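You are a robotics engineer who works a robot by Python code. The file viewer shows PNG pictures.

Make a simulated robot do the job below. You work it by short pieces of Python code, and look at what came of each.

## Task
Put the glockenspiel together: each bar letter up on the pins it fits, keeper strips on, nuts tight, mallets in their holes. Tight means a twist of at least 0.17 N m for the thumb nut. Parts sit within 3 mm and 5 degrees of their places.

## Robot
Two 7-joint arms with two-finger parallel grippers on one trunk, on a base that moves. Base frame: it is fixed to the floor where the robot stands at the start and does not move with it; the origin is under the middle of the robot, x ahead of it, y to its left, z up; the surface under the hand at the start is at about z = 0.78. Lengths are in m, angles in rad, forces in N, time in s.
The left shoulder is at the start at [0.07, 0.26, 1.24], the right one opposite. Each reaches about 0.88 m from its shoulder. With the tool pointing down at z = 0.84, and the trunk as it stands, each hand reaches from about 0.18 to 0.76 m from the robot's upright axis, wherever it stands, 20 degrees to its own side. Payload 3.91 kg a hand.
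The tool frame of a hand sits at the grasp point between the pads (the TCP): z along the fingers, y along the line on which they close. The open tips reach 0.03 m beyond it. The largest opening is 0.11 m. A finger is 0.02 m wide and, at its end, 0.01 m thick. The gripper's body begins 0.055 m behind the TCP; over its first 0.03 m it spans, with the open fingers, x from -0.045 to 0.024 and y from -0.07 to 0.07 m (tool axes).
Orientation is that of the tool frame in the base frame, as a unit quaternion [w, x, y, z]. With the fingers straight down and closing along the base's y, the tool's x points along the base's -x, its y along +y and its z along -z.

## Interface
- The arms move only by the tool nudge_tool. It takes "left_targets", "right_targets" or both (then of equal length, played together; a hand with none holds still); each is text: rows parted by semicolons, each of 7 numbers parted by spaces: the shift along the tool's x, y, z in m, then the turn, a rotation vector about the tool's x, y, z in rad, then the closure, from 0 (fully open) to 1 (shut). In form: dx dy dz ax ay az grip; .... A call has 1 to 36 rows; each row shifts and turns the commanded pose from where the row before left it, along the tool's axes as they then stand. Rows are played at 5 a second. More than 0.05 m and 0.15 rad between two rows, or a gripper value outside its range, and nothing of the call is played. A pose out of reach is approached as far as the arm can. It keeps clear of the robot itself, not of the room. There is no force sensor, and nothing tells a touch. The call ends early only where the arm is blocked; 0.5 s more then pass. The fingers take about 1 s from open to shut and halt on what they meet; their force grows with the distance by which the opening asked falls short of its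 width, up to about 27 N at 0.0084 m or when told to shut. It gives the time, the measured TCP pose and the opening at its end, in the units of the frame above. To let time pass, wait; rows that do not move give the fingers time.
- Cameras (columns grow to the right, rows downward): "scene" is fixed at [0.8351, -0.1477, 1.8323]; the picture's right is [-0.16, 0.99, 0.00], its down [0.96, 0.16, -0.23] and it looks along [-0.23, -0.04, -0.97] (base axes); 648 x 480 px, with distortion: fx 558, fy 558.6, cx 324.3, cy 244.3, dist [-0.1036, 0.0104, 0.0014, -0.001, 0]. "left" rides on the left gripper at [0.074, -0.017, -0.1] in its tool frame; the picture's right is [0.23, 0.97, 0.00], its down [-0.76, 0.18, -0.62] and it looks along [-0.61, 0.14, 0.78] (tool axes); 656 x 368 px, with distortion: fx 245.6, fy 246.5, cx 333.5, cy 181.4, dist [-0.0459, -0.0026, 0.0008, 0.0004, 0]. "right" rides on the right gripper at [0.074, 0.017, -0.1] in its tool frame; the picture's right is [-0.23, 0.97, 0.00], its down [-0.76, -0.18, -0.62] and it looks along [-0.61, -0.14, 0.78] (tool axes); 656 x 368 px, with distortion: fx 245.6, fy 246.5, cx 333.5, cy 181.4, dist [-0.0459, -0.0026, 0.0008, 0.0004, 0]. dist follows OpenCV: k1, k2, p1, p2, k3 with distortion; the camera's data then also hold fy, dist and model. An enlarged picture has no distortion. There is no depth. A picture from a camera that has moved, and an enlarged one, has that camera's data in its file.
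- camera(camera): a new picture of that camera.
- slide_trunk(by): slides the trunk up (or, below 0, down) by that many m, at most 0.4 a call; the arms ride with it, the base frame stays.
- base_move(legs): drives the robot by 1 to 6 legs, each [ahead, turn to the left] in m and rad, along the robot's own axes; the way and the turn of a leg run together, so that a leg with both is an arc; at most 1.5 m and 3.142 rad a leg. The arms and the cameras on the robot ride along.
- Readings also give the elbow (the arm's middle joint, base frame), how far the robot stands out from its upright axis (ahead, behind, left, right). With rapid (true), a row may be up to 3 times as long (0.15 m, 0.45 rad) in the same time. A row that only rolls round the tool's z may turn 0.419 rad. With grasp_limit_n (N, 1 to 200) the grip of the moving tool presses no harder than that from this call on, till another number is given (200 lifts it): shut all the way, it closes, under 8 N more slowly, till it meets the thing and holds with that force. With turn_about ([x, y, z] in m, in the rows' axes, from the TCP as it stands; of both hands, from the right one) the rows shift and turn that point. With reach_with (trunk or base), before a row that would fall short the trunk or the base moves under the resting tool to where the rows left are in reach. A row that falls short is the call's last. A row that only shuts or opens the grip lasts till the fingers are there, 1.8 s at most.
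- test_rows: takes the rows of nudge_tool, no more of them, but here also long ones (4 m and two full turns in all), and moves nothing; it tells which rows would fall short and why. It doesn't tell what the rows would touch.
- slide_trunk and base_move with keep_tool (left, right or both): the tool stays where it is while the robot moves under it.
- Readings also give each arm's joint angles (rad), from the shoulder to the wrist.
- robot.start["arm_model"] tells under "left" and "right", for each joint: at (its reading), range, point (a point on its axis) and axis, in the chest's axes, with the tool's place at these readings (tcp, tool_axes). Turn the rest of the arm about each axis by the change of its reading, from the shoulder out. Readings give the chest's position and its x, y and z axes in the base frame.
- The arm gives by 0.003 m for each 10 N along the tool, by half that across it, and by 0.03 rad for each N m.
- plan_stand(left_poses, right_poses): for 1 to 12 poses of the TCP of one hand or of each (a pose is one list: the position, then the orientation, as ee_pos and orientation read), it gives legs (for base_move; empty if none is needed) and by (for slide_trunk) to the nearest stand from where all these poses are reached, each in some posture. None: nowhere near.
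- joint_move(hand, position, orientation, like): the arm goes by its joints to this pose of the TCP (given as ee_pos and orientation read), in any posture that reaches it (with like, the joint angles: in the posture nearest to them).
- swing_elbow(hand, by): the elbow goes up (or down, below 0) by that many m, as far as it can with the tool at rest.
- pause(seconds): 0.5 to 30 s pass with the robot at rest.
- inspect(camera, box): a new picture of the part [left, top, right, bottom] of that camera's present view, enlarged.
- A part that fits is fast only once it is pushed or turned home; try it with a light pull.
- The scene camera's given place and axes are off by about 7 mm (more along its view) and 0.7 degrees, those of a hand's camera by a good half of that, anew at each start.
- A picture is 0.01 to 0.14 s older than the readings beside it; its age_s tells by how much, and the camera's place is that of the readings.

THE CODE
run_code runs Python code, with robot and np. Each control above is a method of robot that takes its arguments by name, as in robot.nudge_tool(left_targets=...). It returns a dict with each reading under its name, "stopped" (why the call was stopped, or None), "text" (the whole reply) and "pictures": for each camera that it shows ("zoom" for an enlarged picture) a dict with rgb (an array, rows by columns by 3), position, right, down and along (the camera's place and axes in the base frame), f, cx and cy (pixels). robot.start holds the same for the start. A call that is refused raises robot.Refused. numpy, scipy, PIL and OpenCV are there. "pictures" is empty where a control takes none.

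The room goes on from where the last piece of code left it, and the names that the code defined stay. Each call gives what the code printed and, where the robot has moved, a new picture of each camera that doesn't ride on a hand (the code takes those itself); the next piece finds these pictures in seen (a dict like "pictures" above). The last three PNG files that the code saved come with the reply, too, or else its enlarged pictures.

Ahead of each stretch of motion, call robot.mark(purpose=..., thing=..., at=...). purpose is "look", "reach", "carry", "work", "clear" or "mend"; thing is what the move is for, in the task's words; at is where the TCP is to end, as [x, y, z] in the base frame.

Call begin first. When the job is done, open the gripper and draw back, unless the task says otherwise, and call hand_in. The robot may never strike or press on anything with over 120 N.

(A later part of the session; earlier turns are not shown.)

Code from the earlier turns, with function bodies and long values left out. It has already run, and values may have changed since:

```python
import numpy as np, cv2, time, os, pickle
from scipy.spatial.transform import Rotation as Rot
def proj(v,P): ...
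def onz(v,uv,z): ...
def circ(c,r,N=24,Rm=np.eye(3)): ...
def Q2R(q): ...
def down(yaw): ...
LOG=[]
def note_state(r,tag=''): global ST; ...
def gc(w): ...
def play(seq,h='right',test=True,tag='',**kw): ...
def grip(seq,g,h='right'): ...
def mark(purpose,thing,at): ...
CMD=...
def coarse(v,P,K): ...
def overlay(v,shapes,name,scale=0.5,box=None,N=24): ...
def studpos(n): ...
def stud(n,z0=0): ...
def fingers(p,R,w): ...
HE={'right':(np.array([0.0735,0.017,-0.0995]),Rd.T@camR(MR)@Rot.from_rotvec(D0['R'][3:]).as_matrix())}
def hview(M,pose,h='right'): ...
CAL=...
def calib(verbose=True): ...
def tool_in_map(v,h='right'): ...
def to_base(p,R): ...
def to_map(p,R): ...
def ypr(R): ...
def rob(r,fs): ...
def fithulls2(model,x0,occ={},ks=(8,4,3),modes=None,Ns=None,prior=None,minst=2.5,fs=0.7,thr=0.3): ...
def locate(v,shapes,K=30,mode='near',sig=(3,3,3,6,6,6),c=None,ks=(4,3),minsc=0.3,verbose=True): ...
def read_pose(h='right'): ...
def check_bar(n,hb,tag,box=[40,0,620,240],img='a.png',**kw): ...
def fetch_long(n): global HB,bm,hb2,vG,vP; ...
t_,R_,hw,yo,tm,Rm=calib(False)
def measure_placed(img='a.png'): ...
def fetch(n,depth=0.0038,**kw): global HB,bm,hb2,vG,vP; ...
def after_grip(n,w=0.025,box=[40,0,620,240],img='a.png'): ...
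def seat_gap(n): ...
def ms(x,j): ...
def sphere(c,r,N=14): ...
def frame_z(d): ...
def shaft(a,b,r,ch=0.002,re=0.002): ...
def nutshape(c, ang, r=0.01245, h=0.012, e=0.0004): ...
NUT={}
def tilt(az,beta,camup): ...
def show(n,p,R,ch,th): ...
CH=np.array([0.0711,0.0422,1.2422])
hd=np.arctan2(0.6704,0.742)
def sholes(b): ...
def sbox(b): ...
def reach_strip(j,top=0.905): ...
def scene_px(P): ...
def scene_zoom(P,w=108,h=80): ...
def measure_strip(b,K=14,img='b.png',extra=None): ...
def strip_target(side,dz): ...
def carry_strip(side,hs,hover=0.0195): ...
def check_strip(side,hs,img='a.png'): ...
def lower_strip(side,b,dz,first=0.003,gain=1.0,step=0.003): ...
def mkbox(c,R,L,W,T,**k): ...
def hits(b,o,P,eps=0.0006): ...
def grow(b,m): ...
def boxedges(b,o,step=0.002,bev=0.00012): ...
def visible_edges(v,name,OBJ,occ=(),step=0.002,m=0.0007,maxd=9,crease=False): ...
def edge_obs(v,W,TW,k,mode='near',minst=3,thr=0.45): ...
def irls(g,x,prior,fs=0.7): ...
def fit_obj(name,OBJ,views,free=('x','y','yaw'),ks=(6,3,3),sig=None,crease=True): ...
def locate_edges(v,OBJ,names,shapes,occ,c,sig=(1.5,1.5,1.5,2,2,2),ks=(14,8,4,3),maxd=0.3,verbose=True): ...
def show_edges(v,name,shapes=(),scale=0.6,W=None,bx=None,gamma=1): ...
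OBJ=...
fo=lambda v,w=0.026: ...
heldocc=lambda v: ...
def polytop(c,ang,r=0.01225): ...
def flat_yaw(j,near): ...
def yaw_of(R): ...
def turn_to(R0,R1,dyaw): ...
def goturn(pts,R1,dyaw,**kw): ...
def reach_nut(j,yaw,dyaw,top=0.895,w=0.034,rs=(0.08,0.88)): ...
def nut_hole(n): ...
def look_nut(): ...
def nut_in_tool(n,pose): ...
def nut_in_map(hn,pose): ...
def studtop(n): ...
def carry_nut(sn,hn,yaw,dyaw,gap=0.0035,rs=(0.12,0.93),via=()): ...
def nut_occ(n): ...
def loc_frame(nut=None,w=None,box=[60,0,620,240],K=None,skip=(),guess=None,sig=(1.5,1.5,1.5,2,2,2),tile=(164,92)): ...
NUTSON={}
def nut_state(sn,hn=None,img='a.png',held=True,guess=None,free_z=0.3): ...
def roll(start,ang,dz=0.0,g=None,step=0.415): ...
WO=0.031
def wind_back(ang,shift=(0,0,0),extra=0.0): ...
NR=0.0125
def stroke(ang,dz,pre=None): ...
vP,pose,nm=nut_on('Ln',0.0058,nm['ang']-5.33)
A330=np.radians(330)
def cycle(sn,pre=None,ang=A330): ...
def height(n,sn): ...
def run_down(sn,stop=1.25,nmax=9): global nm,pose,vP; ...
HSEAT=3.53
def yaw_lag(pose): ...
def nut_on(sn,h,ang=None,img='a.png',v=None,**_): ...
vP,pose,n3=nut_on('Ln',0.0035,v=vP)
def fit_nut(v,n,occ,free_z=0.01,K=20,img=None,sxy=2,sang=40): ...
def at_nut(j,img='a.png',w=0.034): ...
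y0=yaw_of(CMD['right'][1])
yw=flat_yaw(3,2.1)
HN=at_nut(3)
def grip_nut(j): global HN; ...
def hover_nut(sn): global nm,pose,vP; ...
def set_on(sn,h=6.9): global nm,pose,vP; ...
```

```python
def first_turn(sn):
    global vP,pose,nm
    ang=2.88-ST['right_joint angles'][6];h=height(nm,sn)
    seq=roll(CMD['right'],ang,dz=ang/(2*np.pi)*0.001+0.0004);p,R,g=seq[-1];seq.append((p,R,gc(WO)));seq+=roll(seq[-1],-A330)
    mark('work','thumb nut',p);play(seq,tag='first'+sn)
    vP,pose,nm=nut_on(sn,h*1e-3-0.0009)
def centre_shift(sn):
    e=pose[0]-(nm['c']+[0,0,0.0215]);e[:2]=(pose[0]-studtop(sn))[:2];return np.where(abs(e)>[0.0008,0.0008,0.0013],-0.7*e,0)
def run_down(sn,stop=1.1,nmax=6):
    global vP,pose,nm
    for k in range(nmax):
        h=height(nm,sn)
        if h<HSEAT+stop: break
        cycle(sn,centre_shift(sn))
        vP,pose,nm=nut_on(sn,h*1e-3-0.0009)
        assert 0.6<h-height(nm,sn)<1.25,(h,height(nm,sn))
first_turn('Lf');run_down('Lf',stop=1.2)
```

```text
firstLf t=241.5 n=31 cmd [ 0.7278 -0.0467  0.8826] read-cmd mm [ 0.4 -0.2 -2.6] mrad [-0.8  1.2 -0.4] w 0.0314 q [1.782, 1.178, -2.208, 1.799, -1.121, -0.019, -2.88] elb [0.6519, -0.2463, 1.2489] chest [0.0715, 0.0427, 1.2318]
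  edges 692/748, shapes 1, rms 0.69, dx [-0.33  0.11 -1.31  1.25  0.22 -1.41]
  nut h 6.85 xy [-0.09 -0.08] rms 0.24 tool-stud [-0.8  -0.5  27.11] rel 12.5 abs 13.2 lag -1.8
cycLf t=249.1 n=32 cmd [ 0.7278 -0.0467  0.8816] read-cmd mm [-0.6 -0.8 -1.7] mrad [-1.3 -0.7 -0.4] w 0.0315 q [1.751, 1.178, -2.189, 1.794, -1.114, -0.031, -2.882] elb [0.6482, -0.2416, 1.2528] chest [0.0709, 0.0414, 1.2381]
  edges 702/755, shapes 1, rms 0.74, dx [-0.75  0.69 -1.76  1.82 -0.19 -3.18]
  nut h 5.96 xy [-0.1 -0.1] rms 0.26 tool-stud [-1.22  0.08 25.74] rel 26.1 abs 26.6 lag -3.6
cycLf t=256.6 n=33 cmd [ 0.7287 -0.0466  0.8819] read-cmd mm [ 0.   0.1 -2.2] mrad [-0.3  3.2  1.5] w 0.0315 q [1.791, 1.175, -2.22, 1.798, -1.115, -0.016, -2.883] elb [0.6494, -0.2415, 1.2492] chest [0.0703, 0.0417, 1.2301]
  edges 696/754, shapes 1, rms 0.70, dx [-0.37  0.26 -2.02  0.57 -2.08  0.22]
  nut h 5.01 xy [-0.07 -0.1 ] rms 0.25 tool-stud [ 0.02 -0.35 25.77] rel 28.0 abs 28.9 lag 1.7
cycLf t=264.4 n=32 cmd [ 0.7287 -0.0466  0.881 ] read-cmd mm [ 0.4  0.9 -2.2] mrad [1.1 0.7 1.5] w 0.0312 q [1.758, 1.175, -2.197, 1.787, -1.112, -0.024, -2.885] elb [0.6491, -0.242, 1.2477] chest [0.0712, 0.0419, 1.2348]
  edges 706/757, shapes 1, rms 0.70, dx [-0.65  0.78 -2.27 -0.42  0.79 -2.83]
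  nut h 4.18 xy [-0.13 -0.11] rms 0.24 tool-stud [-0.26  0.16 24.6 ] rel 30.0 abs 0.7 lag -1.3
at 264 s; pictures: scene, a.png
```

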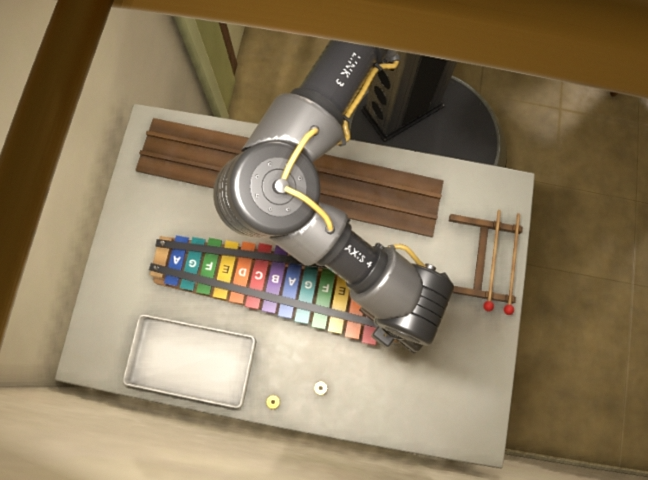

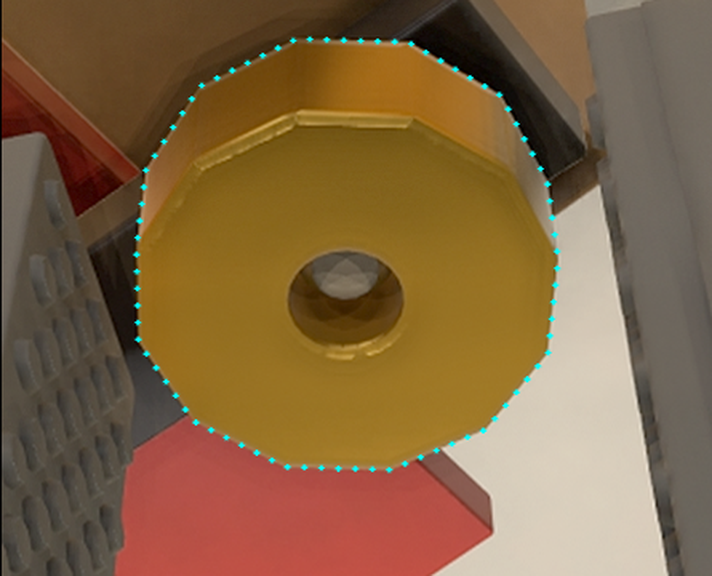

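```python
import glob, inspect
import dis
print(height(nm,'Lf'),ST['right_joint angles'],CMD['right'][2],centre_shift('Lf'))
ang=np.radians(255)
seq=stroke(ang,0.0006,centre_shift('Lf'))
mark('work','thumb nut',seq[-1][0]);play(seq,tag='lastLf')
vP,pose,nm=nut_on('Lf',0.0036)
print(ST['right_joint angles'],ST['right_grip_width'])
```

```text
4.181856367341474 [1.758, 1.175, -2.197, 1.787, -1.112, -0.024, -2.885] 0.7181818181818183 [0. 0. 0.]
lastLf t=267.8 n=13 cmd [ 0.7287 -0.0466  0.8804] read-cmd mm [-0.9 -0.8 -4.2] mrad [-1.1 -1.6 -1.4] w 0.0224 q [1.536, 1.215, -1.871, 1.773, -1.246, -0.08, 1.529] elb [0.6444, -0.2516, 1.2229] chest [0.0713, 0.0419, 1.2344]
  edges 455/483, shapes 1, rms 0.49, dx [-0.91 -0.39 -2.94  0.87 -1.76 -2.23]
  nut h 2.87 xy [-0.05  0.11] rms 0.30 tool-stud [-0.52 -1.   23.32] rel 18.2 abs 3.8 lag -3.6
[1.536, 1.215, -1.871, 1.773, -1.246, -0.08, 1.529] 0.0224
at 268 s; pictures: scene, a.png
```

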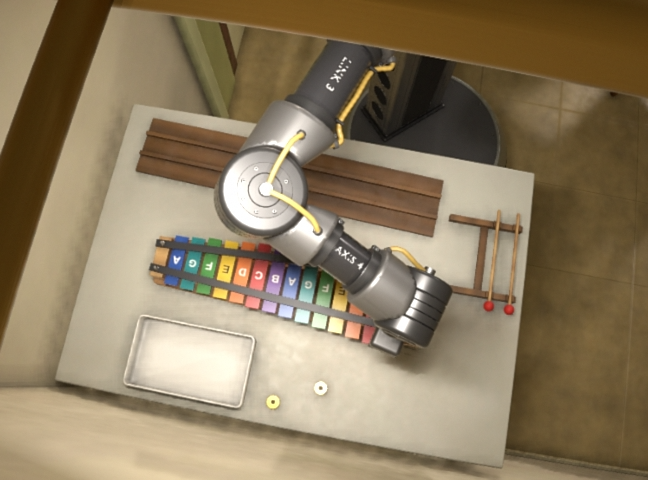

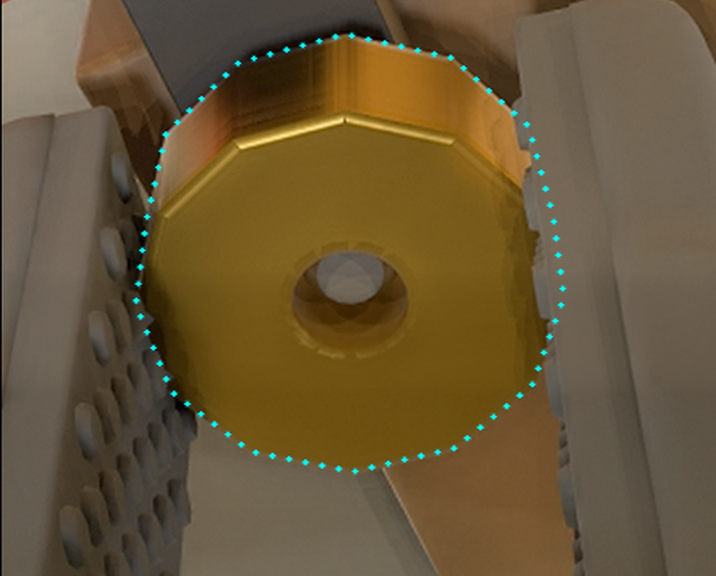

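```python
seq=roll(CMD['right'],0.70,step=0.2)
mark('work','thumb nut',seq[-1][0]);play(seq,tag='tightLf')
vP,pose,nm=nut_on('Lf',0.0030)
print(ST['right_joint angles'],ST['right_grip_width'])
```

```text
tightLf t=269.6 n=5 cmd [ 0.7287 -0.0466  0.8804] read-cmd mm [-0.8  0.5 -4.1] mrad [-2.7  0.6  0.8] w 0.0232 q [1.503, 1.215, -1.827, 1.763, -1.262, -0.084, 2.22] elb [0.6461, -0.2516, 1.2167] chest [0.0712, 0.0424, 1.2355]
  edges 571/616, shapes 2, rms 0.73, dx [-0.71  0.48 -3.06  0.71 -2.39 -3.21]
  nut h 3.50 xy [-0.18 -0.14] rms 0.37 tool-stud [-0.32 -0.13 23.21] rel 27.9 abs 3.4 lag -2.4
[1.503, 1.215, -1.827, 1.763, -1.262, -0.084, 2.22] 0.0232
at 270 s; pictures: scene, a.png
```

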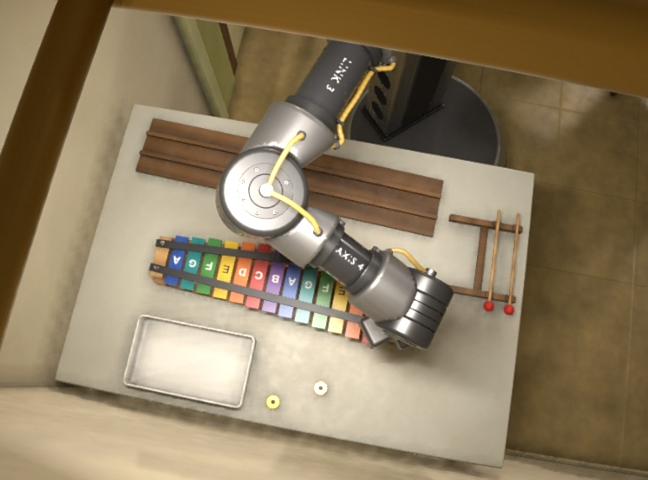

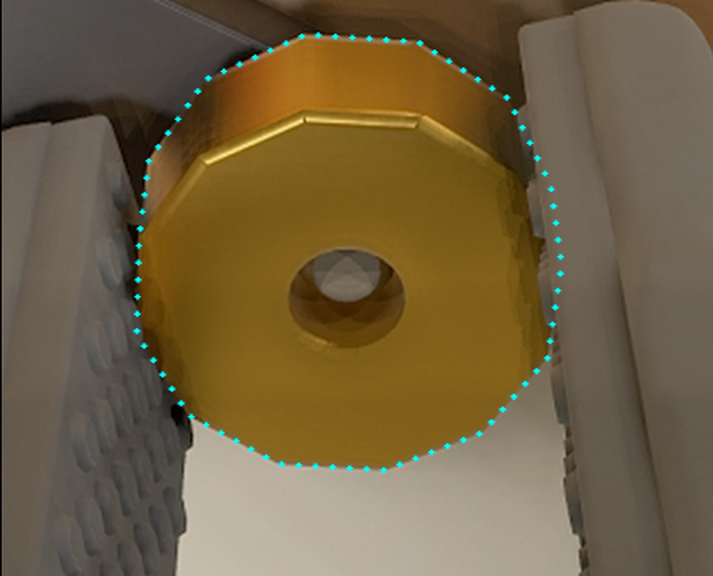

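```python
for tag,r,c in LOG[-26:]:
    Rm=Q2R(r['right_orientation']);pc,Rc=c['right'][:2]
    print('%-10s'%tag,r['time_s'],'w',r['right_grip_width'],'j7',r['right_joint angles'][6],'yawerr %.1f'%(((yaw_of(Rm)-yaw_of(Rc)+np.pi)%(2*np.pi)-np.pi)*1e3),'yaw %.3f'%yaw_of(Rc),((np.array(r['right_ee_pos'])-pc)*1e3).round(1))
print(LOG[-1][1].keys())
```

```text
gripN2     169.0 w 0.0243 j7 -1.145 yawerr -0.8 yaw 0.577 [-0.9 -0.6  0.5]
hovLn      173.5 w 0.0243 j7 -2.742 yawerr -2.9 yaw 2.803 [0.  0.6 0.7]
onLn       174.6 w 0.0246 j7 -2.752 yawerr -2.9 yaw 2.803 [-0.2 -0.5  1.7]
turn1      178.2 w 0.0242 j7 2.789 yawerr 4.1 yaw -2.747 [-1.7 -0.9  3.2]
back1      182.3 w 0.0313 j7 -2.45 yawerr -1.0 yaw 2.489 [ 1.3 -0.2 -0.6]
turn2      186.6 w 0.0226 j7 2.882 yawerr -1.5 yaw -2.841 [1.5 0.6 0.6]
back2      190.7 w 0.0306 j7 -2.88 yawerr 0.6 yaw 2.919 [-0.9  1.3 -0.4]
cycLn      198.2 w 0.0308 j7 -2.876 yawerr 4.6 yaw 2.919 [ 0.6  0.2 -0.9]
cycLn      205.8 w 0.031 j7 -2.88 yawerr 4.6 yaw 2.919 [-1.  -0.7 -1.3]
cycLn      213.2 w 0.0313 j7 -2.878 yawerr 2.6 yaw 2.919 [ 0.5 -0.4 -0.4]
cycLn      220.6 w 0.0307 j7 -2.89 yawerr 2.6 yaw 2.919 [ 0.3 -0.4 -0.8]
twist      222.5 w 0.0236 j7 -2.548 yawerr 7.4 yaw 2.569 [ 0.   0.1 -1.2]
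open       223.3 w 0.0304 j7 -2.538 yawerr -4.7 yaw 2.569 [ 0.3 -0.  -1.5]
twist      225.0 w 0.0229 j7 -2.021 yawerr -0.9 yaw 2.049 [-0.7  0.4 -1.8]
twist      225.7 w 0.0226 j7 -1.815 yawerr 13.2 yaw 1.829 [-0.8  0.4 -1.8]
release    226.4 w 0.0336 j7 -1.803 yawerr 3.2 yaw 1.829 [-0.4 -0.8 -1.4]
atN3       229.6 w 0.0336 j7 -2.489 yawerr -2.0 yaw 1.967 [-1.3 -0.8 -2.4]
gripN      230.4 w 0.0231 j7 -2.489 yawerr -2.0 yaw 1.967 [-0.9 -0.8 -2.7]
hovLf      233.3 w 0.0231 j7 -2.803 yawerr 0.3 yaw 2.563 [-0.3  0.  -1.4]
onLf       234.5 w 0.0224 j7 -2.808 yawerr 0.3 yaw 2.563 [-0.2 -0.8 -1.5]
firstLf    241.5 w 0.0314 j7 -2.88 yawerr -0.4 yaw 2.635 [ 0.4 -0.2 -2.6]
cycLf      249.1 w 0.0315 j7 -2.882 yawerr -0.4 yaw 2.635 [-0.6 -0.8 -1.7]
cycLf      256.6 w 0.0315 j7 -2.883 yawerr 1.5 yaw 2.635 [ 0.   0.1 -2.2]
cycLf      264.4 w 0.0312 j7 -2.885 yawerr 1.5 yaw 2.635 [ 0.4  0.9 -2.2]
lastLf     267.8 w 0.0224 j7 1.529 yawerr -1.4 yaw -1.816 [-0.9 -0.8 -4.2]
tightLf    269.6 w 0.0232 j7 2.22 yawerr 0.8 yaw -2.516 [-0.8  0.5 -4.1]
dict_keys(['stopped', 'time_s', 'left_ee_pos', 'left_orientation', 'left_grip_width', 'left_joint angles', 'left_elbow', 'right_ee_pos', 'right_orientation', 'right_grip_width', 'right_joint angles', 'right_elbow', "right joints allow a turn about the tool's z of", 'trunk travel left (down, up)', 'robot x, y, heading', 'stands out', 'chest position', 'chest axes'])
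at 270 s; pictures: none, as the robot has not moved
```

```python
seq=roll(CMD['right'],0.385,step=0.13)
mark('work','thumb nut',seq[-1][0]);play(seq,tag='tightLf')
vP,pose,nm=nut_on('Lf',0.0035)
print(ST['right_joint angles'],ST['right_grip_width'])
```

```text
tightLf t=270.6 n=3 cmd [ 0.7287 -0.0466  0.8804] read-cmd mm [-1.7 -0.8 -4.6] mrad [0.7 5.4 6.1] w 0.0236 q [1.47, 1.22, -1.784, 1.761, -1.272, -0.086, 2.587] elb [0.6465, -0.2528, 1.2124] chest [0.0708, 0.0427, 1.2355]
numpy/_core/fromnumeric.py:3860: RuntimeWarning: Mean of empty slice.
  return _methods._mean(a, axis=axis, dtype=dtype,
numpy/_core/_methods.py:144: RuntimeWarning: invalid value encountered in scalar divide
  ret = ret.dtype.type(ret / rcount)
  edges 0/0, shapes 0, rms nan, dx [0. 0. 0. 0. 0. 0.]
Traceback (most recent call last):
  File "code95", line 3, in <module>
    vP,pose,nm=nut_on('Lf',0.0035)
               ~~~~~~^^^^^^^^^^^^^
  File "code84", line 17, in nut_on
    x,e,Q=fithulls2(mod,[dh,a*1e3,0,0],{id(vz['rgb']):occ},ks=(5,3,3),modes=['max'],Ns=[160],prior=lambda x:x[2:4]/0.1)
          ~~~~~~~~~^^^^^^^^^^^^^^^^^^^^^^^^^^^^^^^^^^^^^^^^^^^^^^^^^^^^^^^^^^^^^^^^^^^^^^^^^^^^^^^^^^^^^^^^^^^^^^^^^^^^
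ValueError: need at least one array to concatenate
at 271 s; pictures: scene, 1298_zoom.png, 1299_zoom.png, 1300_zoom.png
```

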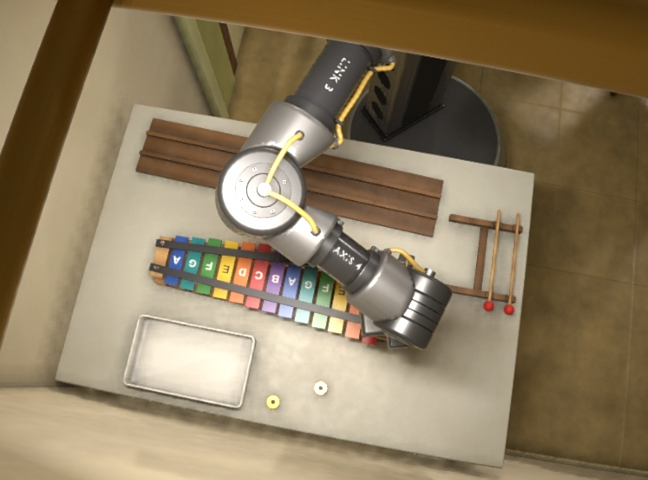

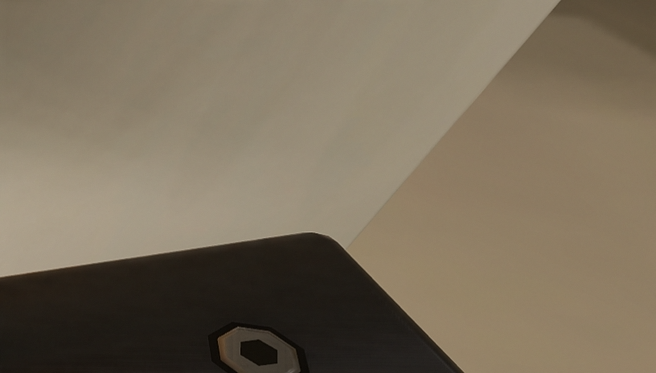

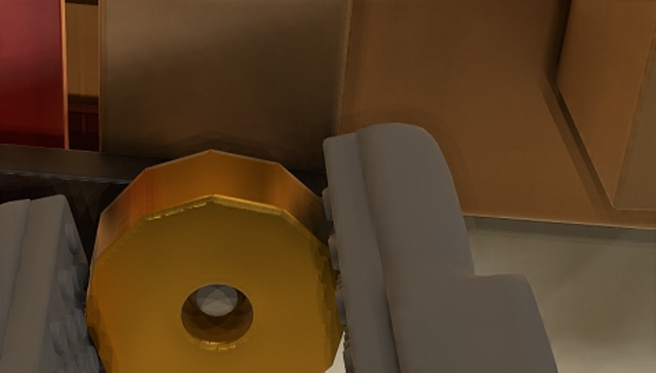

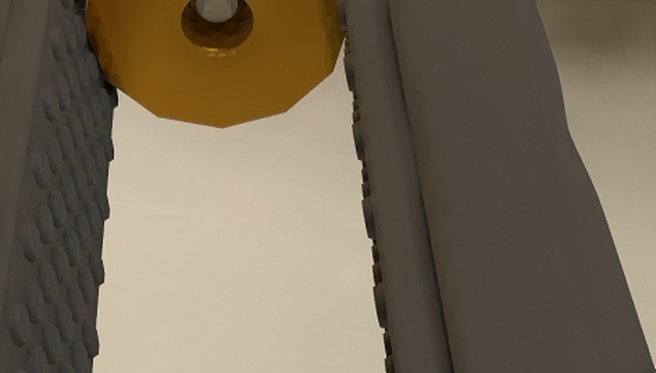

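```python
import types
def used(f):
    s=set(f.__code__.co_names)
    for k_ in f.__code__.co_consts:
        if isinstance(k_,types.CodeType): s|=set(k_.co_names)
    return s
for n_,f_ in list(globals().items()):
    if isinstance(f_,types.FunctionType) and f_.__globals__ is globals():
        u_=used(f_)&{'tag','r','c','Rm','pc','Rc','f','n','ang','seq','e'}
        if u_: print(n_,u_,f_.__code__.co_filename)
import subprocess
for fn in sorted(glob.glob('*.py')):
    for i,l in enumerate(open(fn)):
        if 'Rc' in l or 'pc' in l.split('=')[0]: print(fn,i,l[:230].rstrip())
```

```text
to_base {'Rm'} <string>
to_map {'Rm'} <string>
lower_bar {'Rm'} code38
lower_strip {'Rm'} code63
at 271 s; pictures: none, as the robot has not moved
```

```python
dis.dis(to_base);dis.dis(to_map)
import linecache
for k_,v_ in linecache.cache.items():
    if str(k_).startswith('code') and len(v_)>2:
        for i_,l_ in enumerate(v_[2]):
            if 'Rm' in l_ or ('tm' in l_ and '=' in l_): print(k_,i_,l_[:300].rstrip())
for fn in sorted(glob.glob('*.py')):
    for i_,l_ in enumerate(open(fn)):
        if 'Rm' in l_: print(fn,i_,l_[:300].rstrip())
print(glob.glob('*.pkl'),glob.glob('*.np*'))
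```

```text
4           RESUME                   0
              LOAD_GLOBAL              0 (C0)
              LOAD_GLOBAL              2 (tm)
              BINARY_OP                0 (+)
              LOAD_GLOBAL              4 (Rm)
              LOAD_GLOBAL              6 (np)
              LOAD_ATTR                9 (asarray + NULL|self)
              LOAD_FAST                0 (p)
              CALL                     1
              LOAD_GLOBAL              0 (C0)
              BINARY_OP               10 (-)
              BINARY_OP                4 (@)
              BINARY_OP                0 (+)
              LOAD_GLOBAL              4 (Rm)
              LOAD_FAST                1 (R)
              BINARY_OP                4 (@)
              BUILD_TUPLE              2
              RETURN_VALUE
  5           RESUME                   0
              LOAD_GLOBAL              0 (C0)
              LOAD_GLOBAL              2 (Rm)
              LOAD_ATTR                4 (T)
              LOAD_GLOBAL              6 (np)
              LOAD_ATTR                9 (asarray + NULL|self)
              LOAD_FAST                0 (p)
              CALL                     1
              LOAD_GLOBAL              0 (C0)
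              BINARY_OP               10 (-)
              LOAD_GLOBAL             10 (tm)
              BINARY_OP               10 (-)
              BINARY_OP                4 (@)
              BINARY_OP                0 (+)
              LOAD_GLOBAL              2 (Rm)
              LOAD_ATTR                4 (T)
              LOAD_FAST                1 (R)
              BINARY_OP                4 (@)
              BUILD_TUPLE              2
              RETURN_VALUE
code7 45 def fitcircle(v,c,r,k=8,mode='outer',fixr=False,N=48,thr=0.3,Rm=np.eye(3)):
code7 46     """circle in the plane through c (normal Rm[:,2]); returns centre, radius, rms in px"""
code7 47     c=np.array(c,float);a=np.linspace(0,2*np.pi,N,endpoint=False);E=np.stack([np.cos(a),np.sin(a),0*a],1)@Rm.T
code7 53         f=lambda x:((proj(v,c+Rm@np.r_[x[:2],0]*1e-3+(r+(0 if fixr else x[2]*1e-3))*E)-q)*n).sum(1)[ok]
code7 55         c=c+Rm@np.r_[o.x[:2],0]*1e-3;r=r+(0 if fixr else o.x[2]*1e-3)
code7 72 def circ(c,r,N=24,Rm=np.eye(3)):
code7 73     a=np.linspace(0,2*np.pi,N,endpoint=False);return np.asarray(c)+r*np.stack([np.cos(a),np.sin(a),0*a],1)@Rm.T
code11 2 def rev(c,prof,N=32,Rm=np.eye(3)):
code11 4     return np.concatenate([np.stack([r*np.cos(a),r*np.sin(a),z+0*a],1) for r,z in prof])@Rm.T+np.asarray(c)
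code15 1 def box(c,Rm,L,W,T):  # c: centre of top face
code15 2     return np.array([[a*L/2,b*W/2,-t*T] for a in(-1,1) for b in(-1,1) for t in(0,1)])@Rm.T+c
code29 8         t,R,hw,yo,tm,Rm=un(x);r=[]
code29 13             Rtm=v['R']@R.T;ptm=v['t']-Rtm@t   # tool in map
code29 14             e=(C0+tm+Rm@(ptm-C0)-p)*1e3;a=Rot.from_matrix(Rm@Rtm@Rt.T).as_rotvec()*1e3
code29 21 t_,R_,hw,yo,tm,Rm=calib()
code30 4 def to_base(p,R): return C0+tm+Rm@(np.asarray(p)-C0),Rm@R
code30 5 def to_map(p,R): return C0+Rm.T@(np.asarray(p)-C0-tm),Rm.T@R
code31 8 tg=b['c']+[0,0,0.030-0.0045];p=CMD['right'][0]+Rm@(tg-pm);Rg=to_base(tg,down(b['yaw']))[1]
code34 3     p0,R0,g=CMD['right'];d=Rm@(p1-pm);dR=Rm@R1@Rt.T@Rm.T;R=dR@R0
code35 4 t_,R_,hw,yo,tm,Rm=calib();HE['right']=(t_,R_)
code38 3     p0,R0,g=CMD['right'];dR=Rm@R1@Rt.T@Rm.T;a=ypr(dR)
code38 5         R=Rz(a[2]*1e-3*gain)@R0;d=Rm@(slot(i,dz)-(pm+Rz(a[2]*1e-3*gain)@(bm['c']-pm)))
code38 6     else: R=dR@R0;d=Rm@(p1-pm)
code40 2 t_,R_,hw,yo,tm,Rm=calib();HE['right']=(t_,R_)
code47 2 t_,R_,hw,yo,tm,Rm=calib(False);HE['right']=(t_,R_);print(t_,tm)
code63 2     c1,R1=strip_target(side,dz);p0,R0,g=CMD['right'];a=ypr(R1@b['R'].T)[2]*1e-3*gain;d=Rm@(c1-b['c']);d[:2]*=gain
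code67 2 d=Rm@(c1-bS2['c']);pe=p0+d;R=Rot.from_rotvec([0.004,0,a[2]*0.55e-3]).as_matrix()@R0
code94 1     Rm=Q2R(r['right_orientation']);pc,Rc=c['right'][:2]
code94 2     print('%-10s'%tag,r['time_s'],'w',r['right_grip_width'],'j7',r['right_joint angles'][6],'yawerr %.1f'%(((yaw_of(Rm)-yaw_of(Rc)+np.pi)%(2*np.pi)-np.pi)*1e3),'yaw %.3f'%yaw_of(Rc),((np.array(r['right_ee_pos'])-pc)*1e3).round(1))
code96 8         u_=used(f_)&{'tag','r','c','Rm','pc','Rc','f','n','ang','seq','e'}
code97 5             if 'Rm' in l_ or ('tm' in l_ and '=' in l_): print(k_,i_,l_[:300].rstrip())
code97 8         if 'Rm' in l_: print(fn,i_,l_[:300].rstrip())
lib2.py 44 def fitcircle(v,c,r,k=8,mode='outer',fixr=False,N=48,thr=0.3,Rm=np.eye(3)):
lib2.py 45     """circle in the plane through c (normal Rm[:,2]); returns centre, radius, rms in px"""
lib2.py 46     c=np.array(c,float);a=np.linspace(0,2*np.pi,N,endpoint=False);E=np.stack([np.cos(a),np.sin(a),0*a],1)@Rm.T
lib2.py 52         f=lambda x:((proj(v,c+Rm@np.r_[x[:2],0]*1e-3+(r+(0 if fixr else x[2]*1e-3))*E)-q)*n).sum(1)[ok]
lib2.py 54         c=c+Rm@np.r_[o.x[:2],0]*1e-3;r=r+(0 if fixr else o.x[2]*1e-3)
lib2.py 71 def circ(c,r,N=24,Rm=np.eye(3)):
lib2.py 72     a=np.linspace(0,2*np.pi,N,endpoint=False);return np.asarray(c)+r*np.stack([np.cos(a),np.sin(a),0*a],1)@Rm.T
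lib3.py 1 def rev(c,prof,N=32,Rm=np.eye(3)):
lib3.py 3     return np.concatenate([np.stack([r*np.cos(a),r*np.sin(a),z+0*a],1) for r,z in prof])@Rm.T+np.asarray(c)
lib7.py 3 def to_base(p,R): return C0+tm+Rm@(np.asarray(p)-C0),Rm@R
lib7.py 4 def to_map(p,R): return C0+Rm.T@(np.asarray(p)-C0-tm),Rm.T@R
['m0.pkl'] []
at 271 s; pictures: none, as the robot has not moved
```

```python
CAL_all=list(CAL)
for k_ in (18,19,20):
    CAL=CAL_all[:k_];o_=calib(False);print(k_,np.abs(o_[4]-tm).max(),np.abs(o_[0]-HE['right'][0]).max(),Rot.from_matrix(o_[5]).as_rotvec()*1e3)
    if np.abs(o_[4]-tm).max()<1e-7: Rm=o_[5];print('restored')
CAL=CAL_all;RM_KEEP=Rm.copy();print(Rm)
vP,pose,nm=nut_on('Lf',0.0035)
```

```text
18 8.060553227970087e-05 4.2998301576585574e-05 [ 0.7918 -1.2168  2.8403]
19 0.0 0.0 [ 0.798  -1.2356  3.0199]
restored
20 3.106220975875214e-05 1.471252648473087e-05 [ 0.7874 -1.2382  3.0125]
[[ 1.     -0.003  -0.0012]
 [ 0.003   1.     -0.0008]
 [ 0.0012  0.0008  1.    ]]
  edges 692/749, shapes 1, rms 0.59, dx [-1.38  0.23 -3.06  2.04 -1.13  0.33]
  nut h 3.53 xy [-0.28 -0.14] rms 0.31 tool-stud [-0.99 -0.38 23.21] rel 19.3 abs 3.3 lag 6.5
at 271 s; pictures: a.png
```

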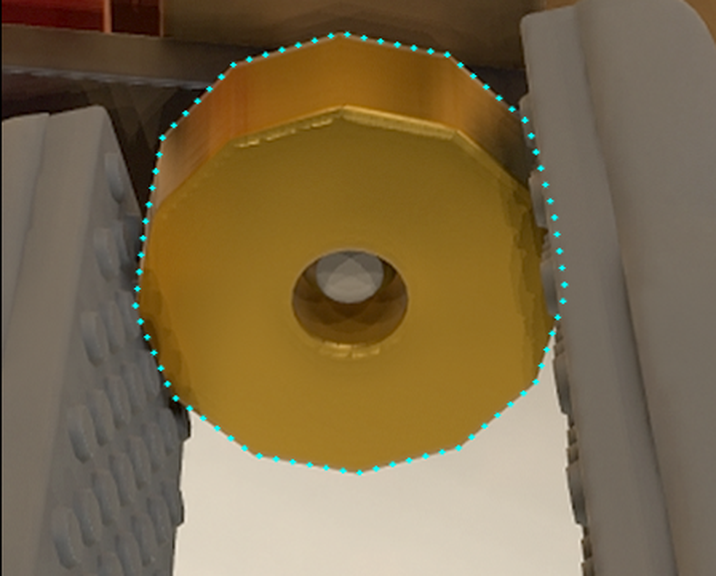

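```python
NUTSON['Lf']=studtop('Lf')+[0,0,0.0036]
print(studtop('Rn'),studtop('Rf'),NUT[1],NUT[0])
mark('clear','thumb nut',CMD['right'][0]);play(grip([],gc(0.034)),tag='release',test=False)
def resync(z_only=True):
    e_=np.array(ST['right_ee_pos'])-CMD['right'][0]
    if z_only: e_[:2]=0
    CMD['right'][0]=CMD['right'][0]+e_;print('  belief shifted',(e_*1e3).round(1))
resync()
yw=flat_yaw(1,-1.9);y0=yaw_of(CMD['right'][1]);print(yw,y0)
seq=reach_nut(1,yw,yw-y0,top=0.903)
print(len(seq));print(np.array([np.r_[s_[0],yaw_of(s_[1])] for s_ in seq]).round(3))
```

```text
[ 0.6451 -0.4742  0.8562] [ 0.6925 -0.4752  0.8562] {'c': array([ 0.8518, -0.1462,  0.7957]), 'ang': np.float64(0.061660853596878756)} {'c': array([ 0.8902, -0.2271,  0.7957]), 'ang': np.float64(0.19074495423539817)}
release t=272.0 n=1 cmd [ 0.7287 -0.0466  0.8804] read-cmd mm [-1.2 -1.  -4.1] mrad [ 4.7  5.9 -4. ] w 0.0333 q [1.471, 1.22, -1.782, 1.761, -1.276, -0.086, 2.597] elb [0.6436, -0.2569, 1.214] chest [0.0712, 0.0423, 1.2355]
  belief shifted [ 0.   0.  -4.1]
-1.7709348609971671 -2.900983457107194
14
[[ 0.729 -0.047  0.887 -2.901]
 [ 0.732 -0.05   0.898 -2.899]
 [ 0.748 -0.062  0.904 -2.813]
 [ 0.765 -0.076  0.904 -2.671]
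 [ 0.783 -0.09   0.904 -2.529]
 [ 0.801 -0.104  0.904 -2.387]
 [ 0.818 -0.118  0.904 -2.245]
 [ 0.834 -0.13   0.901 -2.118]
 [ 0.845 -0.139  0.892 -2.014]
 [ 0.852 -0.144  0.879 -1.913]
 [ 0.854 -0.146  0.861 -1.803]
 [ 0.854 -0.146  0.838 -1.768]
 [ 0.854 -0.146  0.823 -1.768]
 [ 0.854 -0.146  0.816 -1.768]]
at 272 s; pictures: scene
```

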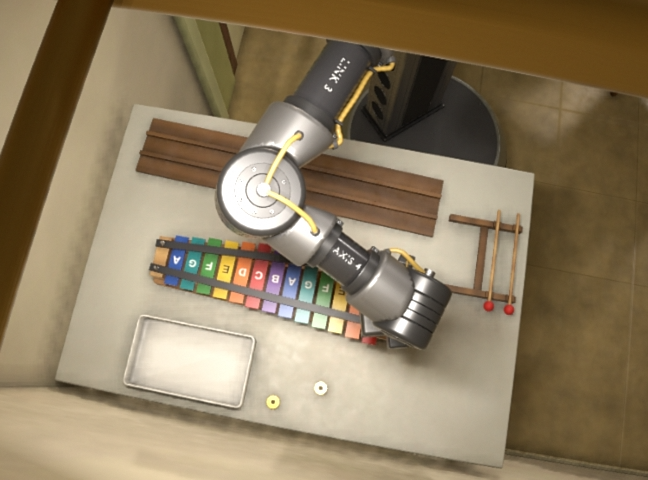

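```python
play(seq,tag='atN1')
HN=at_nut(1)
```

```text
atN1 t=275.2 n=14 cmd [ 0.854  -0.1459  0.8159] read-cmd mm [-0.  -0.6  0.1] mrad [ 0.7  2.5 -2.6] w 0.0333 q [1.384, 1.119, -1.953, 1.011, -1.052, 0.213, 0.899] elb [0.6538, -0.2226, 1.1856] chest [0.0699, 0.0427, 1.2348]
  nut fit [ 0.12 -0.18 -0.51  1.1 ] rms 0.17 [160]
  nut in tool [ 0.16 -0.21 22.71] rel 15.2
at 275 s; pictures: scene, a.png
```

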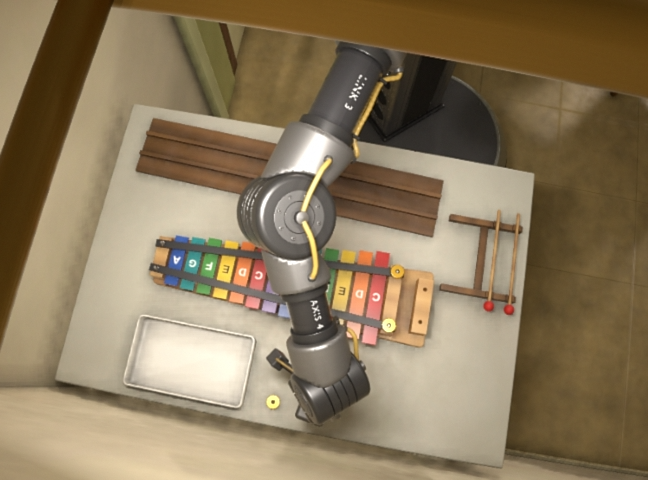

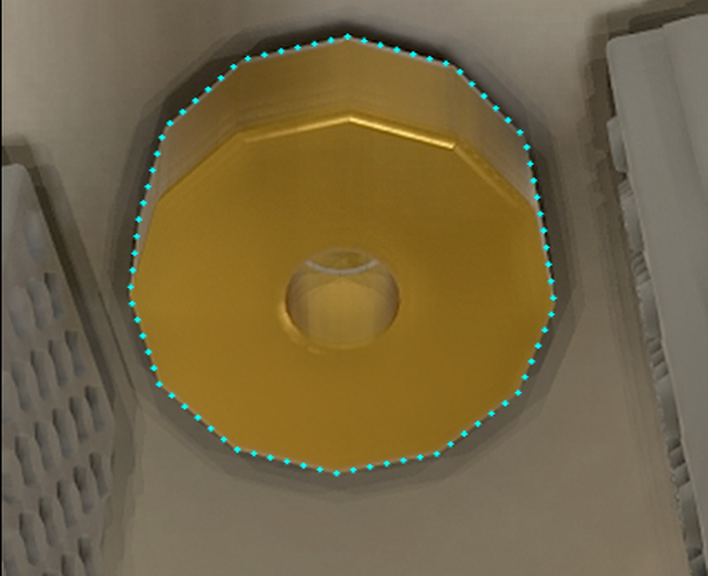

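```python
grip_nut(1)
y0=yaw_of(CMD['right'][1]);yw=1.54
seq=carry_nut('Rn',HN,yw,yw-y0,gap=0.008,rs=(0.10,0.95))
print(len(seq));print(np.array([np.r_[s_[0],yaw_of(s_[1])] for s_ in seq]).round(3))
show('Rn',seq[-1][0],seq[-1][1],CH,hd)
```

```text
gripN t=276.2 n=1 cmd [ 0.854  -0.1459  0.8159] read-cmd mm [-0.4 -0.7  0.2] mrad [ 0.7  2.5 -2.6] w 0.0222 q [1.386, 1.121, -1.951, 1.016, -1.052, 0.209, 0.901] elb [0.6509, -0.2247, 1.1889] chest [0.07, 0.0428, 1.2348]
  nut fit [  0.17   0.83  -0.   112.67] rms 0.28 [85]
  nut in tool [-0.68 -0.   22.71]
29
[[ 0.854 -0.146  0.827 -1.768]
 [ 0.854 -0.146  0.851 -1.768]
 [ 0.854 -0.146  0.88  -1.739]
 [ 0.85  -0.152  0.9   -1.614]
 [ 0.844 -0.162  0.909 -1.473]
 [ 0.836 -0.175  0.91  -1.331]
 [ 0.827 -0.189  0.91  -1.19 ]
 [ 0.819 -0.202  0.91  -1.049]
 [ 0.811 -0.215  0.91  -0.907]
 [ 0.802 -0.228  0.91  -0.766]
 [ 0.794 -0.241  0.91  -0.625]
 [ 0.786 -0.255  0.91  -0.483]
 [ 0.777 -0.268  0.91  -0.342]
 [ 0.769 -0.281  0.91  -0.201]
 [ 0.761 -0.294  0.91  -0.06 ]
 [ 0.753 -0.308  0.91   0.082]
 [ 0.744 -0.321  0.91   0.223]
 [ 0.736 -0.334  0.91   0.364]
 [ 0.728 -0.347  0.91   0.506]
 [ 0.719 -0.36   0.91   0.647]
 [ 0.711 -0.374  0.91   0.788]
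 [ 0.703 -0.387  0.91   0.93 ]
 [ 0.695 -0.4    0.91   1.071]
 [ 0.686 -0.413  0.91   1.212]
 [ 0.678 -0.426  0.91   1.353]
 [ 0.667 -0.443  0.91   1.492]
 [ 0.655 -0.463  0.909  1.543]
 [ 0.649 -0.473  0.901  1.543]
 [ 0.648 -0.474  0.894  1.543]]
  Rn                     [ 0.77  1.97 -1.74  1.53 -0.65  0.32 -2.69] err 0.0 marg 0.6 elb [ 0.47 -0.43  1.32]
at 276 s; pictures: scene, b.png
```

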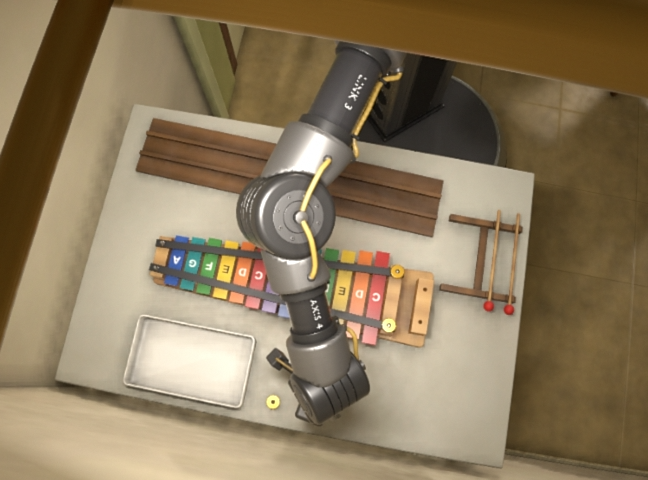

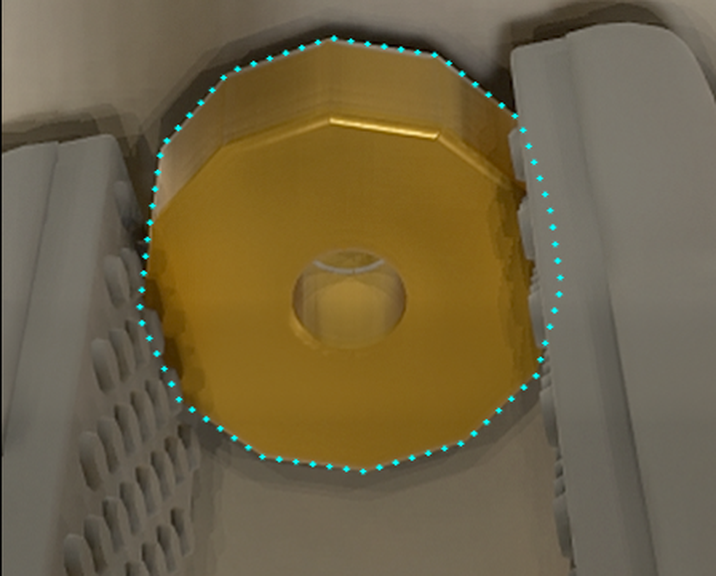

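```python
seq=carry_nut('Rn',HN,yw,yw-y0,gap=0.0095,rs=(0.10,0.95))
play(seq,tag='hovRn')
hover_nut('Rn')
```

```text
hovRn t=282.5 n=29 cmd [ 0.6482 -0.474   0.8959] read-cmd mm [-1.8 -0.5 -1.3] mrad [ 0.6  2.6 -3.3] w 0.0222 q [1.168, 2.009, -1.81, 1.485, -0.977, 0.216, -2.855] elb [0.4388, -0.4518, 1.2814] chest [0.07, 0.0425, 1.2355]
  edges 300/364, shapes 1, rms 0.90, dx [-1.29 -0.12 -0.5  -0.75 -1.71  1.1 ]
  nut - stud top [-1.31 -0.12 19.  ] [-0.1  0.9 -0. ]
at 283 s; pictures: scene, a.png
```

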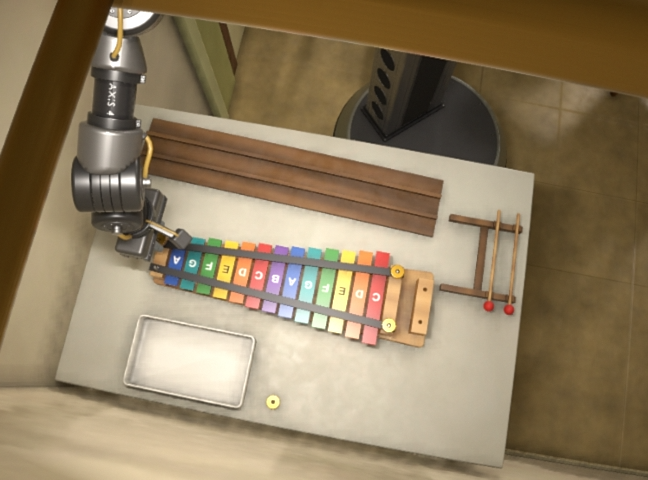

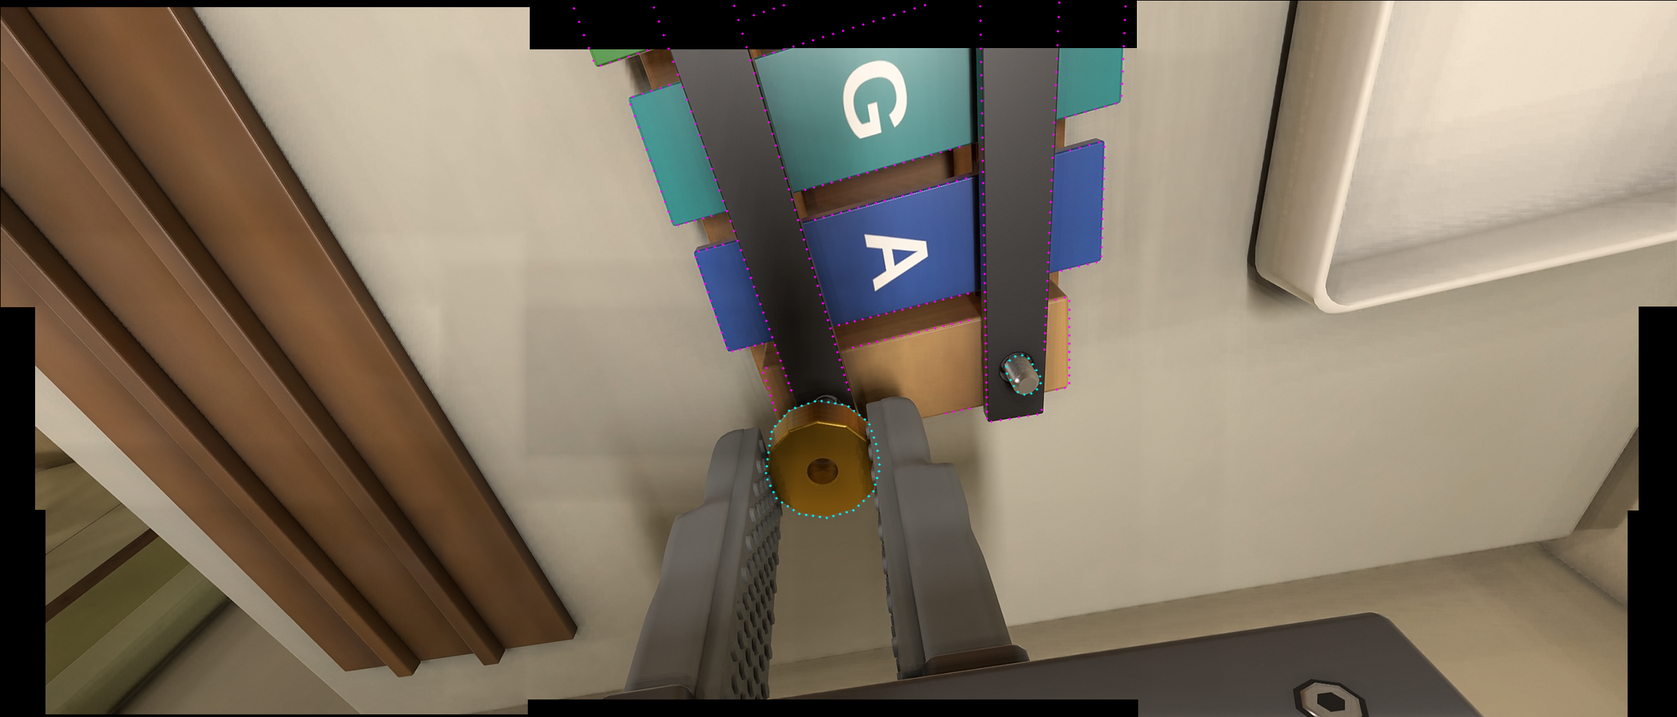

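```python
u1=proj(vP,studtop('Rn'));u2=proj(vP,studtop('Rf'));print(u1,u2,vP['rgb'].shape)
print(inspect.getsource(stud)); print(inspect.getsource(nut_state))
show_edges(vP,'a.png',[nutshape(nm['c'],nm['ang'],NR,0.010),stud('Rn',0.0055),circ(studpos('Rn')*[1,1,0]+[0,0,OBJ['stripN']['c'][2] if 'stripN' in OBJ else 0.8445],0.004)],2.2,bx=[u1[0]-160,u1[1]-260,u2[0]+110,u1[1]+170],gamma=0.7)
print(list(OBJ))
```

```text
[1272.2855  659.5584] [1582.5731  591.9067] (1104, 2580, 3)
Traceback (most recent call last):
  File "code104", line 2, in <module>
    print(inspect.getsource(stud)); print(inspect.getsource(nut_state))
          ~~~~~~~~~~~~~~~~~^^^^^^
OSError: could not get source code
at 283 s; pictures: none, as the robot has not moved
```

```python
print(list(OBJ),studpos('Rn'))
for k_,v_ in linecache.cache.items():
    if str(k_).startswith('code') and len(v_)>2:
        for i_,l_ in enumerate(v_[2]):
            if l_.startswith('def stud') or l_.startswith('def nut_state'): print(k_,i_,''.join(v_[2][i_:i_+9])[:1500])
show_edges(vP,'a.png',[nutshape(nm['c'],nm['ang'],NR,0.010),stud('Rn',0.0055)],2.2,bx=[u1[0]-160,u1[1]-260,u2[0]+110,u1[1]+170],gamma=0.7)
```

```text
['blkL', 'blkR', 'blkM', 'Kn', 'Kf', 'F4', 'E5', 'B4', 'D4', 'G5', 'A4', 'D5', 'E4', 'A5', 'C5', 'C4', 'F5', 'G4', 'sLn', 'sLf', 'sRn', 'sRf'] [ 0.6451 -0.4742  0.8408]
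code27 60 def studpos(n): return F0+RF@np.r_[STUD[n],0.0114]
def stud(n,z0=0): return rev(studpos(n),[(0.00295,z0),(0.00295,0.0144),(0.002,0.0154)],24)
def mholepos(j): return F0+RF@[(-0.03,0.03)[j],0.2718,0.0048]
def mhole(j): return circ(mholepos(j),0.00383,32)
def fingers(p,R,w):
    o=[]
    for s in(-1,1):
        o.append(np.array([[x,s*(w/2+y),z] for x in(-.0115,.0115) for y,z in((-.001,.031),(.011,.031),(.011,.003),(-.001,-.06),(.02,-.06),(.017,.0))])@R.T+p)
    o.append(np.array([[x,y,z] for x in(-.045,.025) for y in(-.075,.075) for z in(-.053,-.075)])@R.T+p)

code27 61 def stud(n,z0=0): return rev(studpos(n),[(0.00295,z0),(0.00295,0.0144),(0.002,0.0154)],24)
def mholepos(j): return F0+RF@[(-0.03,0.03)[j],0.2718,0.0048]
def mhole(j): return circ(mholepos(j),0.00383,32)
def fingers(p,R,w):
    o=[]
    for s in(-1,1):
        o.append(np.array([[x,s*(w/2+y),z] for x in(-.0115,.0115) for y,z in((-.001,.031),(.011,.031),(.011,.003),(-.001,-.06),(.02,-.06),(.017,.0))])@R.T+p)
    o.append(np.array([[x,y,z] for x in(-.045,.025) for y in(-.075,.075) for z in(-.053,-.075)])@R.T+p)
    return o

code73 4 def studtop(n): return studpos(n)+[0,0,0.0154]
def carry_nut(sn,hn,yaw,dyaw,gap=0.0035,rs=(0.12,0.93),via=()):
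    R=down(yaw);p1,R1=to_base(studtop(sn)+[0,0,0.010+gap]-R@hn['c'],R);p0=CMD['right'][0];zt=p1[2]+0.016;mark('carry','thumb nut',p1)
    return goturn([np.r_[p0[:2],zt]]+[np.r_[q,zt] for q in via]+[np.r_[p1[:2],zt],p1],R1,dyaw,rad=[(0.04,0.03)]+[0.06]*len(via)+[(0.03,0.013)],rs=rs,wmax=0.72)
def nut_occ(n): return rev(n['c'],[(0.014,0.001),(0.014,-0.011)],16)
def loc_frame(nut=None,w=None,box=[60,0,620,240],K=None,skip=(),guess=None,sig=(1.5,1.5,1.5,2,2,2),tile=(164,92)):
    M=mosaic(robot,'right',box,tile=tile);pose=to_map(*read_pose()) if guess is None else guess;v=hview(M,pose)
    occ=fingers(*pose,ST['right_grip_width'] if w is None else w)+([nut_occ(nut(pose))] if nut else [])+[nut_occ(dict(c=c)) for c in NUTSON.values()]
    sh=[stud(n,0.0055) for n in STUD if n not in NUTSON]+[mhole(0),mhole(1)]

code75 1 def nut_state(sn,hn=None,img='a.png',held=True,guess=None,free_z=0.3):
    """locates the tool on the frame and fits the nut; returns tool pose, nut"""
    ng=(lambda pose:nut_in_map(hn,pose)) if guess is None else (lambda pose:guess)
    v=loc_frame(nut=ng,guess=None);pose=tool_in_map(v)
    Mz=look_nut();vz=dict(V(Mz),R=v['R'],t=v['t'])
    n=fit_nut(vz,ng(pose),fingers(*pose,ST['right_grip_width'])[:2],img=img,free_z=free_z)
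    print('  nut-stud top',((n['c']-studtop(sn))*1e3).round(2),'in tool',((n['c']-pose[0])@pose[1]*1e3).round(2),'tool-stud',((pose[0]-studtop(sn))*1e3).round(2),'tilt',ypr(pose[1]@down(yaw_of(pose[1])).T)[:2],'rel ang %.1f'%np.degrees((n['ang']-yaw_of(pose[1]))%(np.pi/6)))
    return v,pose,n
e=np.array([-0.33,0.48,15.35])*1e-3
at 283 s; pictures: a.png
```

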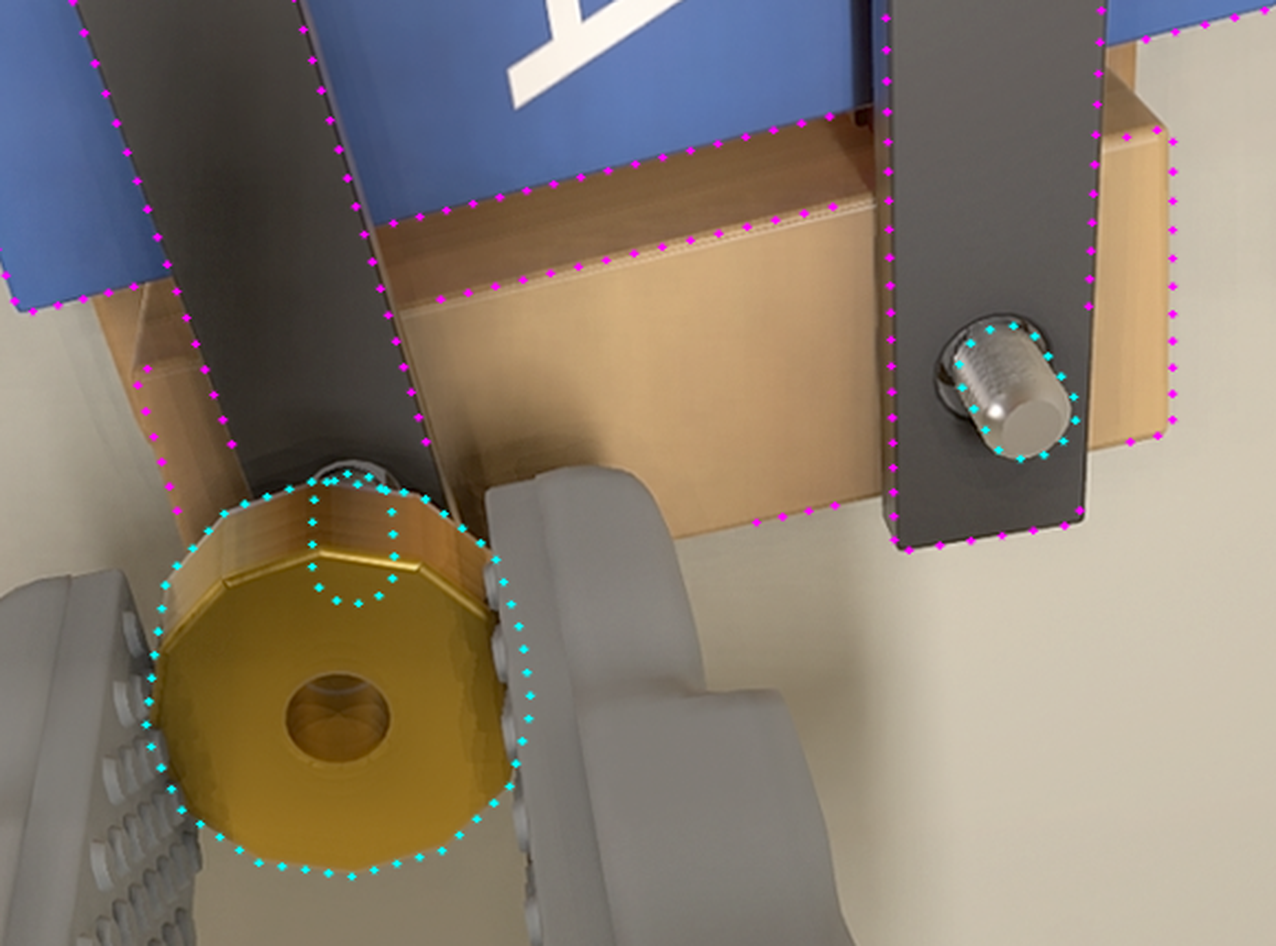

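```python
set_on('Rn')
print(ST['right_joint angles'])
```

```text
onRn t=283.9 n=5 cmd [ 0.6493 -0.4739  0.8838] read-cmd mm [-0.6 -1.3 -1.5] mrad [ 0.6  2.6 -3.3] w 0.0222 q [1.176, 1.988, -1.852, 1.47, -0.942, 0.216, -2.848] elb [0.4489, -0.4495, 1.2801] chest [0.0695, 0.0424, 1.2355]
  edges 287/352, shapes 1, rms 0.83, dx [-1.45  0.01  0.52 -0.53 -2.24  0.81]
  nut fit [ 0.02  0.09 -0.02  8.72] rms 0.55 [79]
  nut-stud top [-0.34  0.18  7.9 ] in tool [-0.6   0.02 22.73] tool-stud [-0.33  0.78 30.63] tilt [0.1 0.4] rel ang 22.2
[1.176, 1.988, -1.852, 1.47, -0.942, 0.216, -2.848]
at 284 s; pictures: scene, a.png
```

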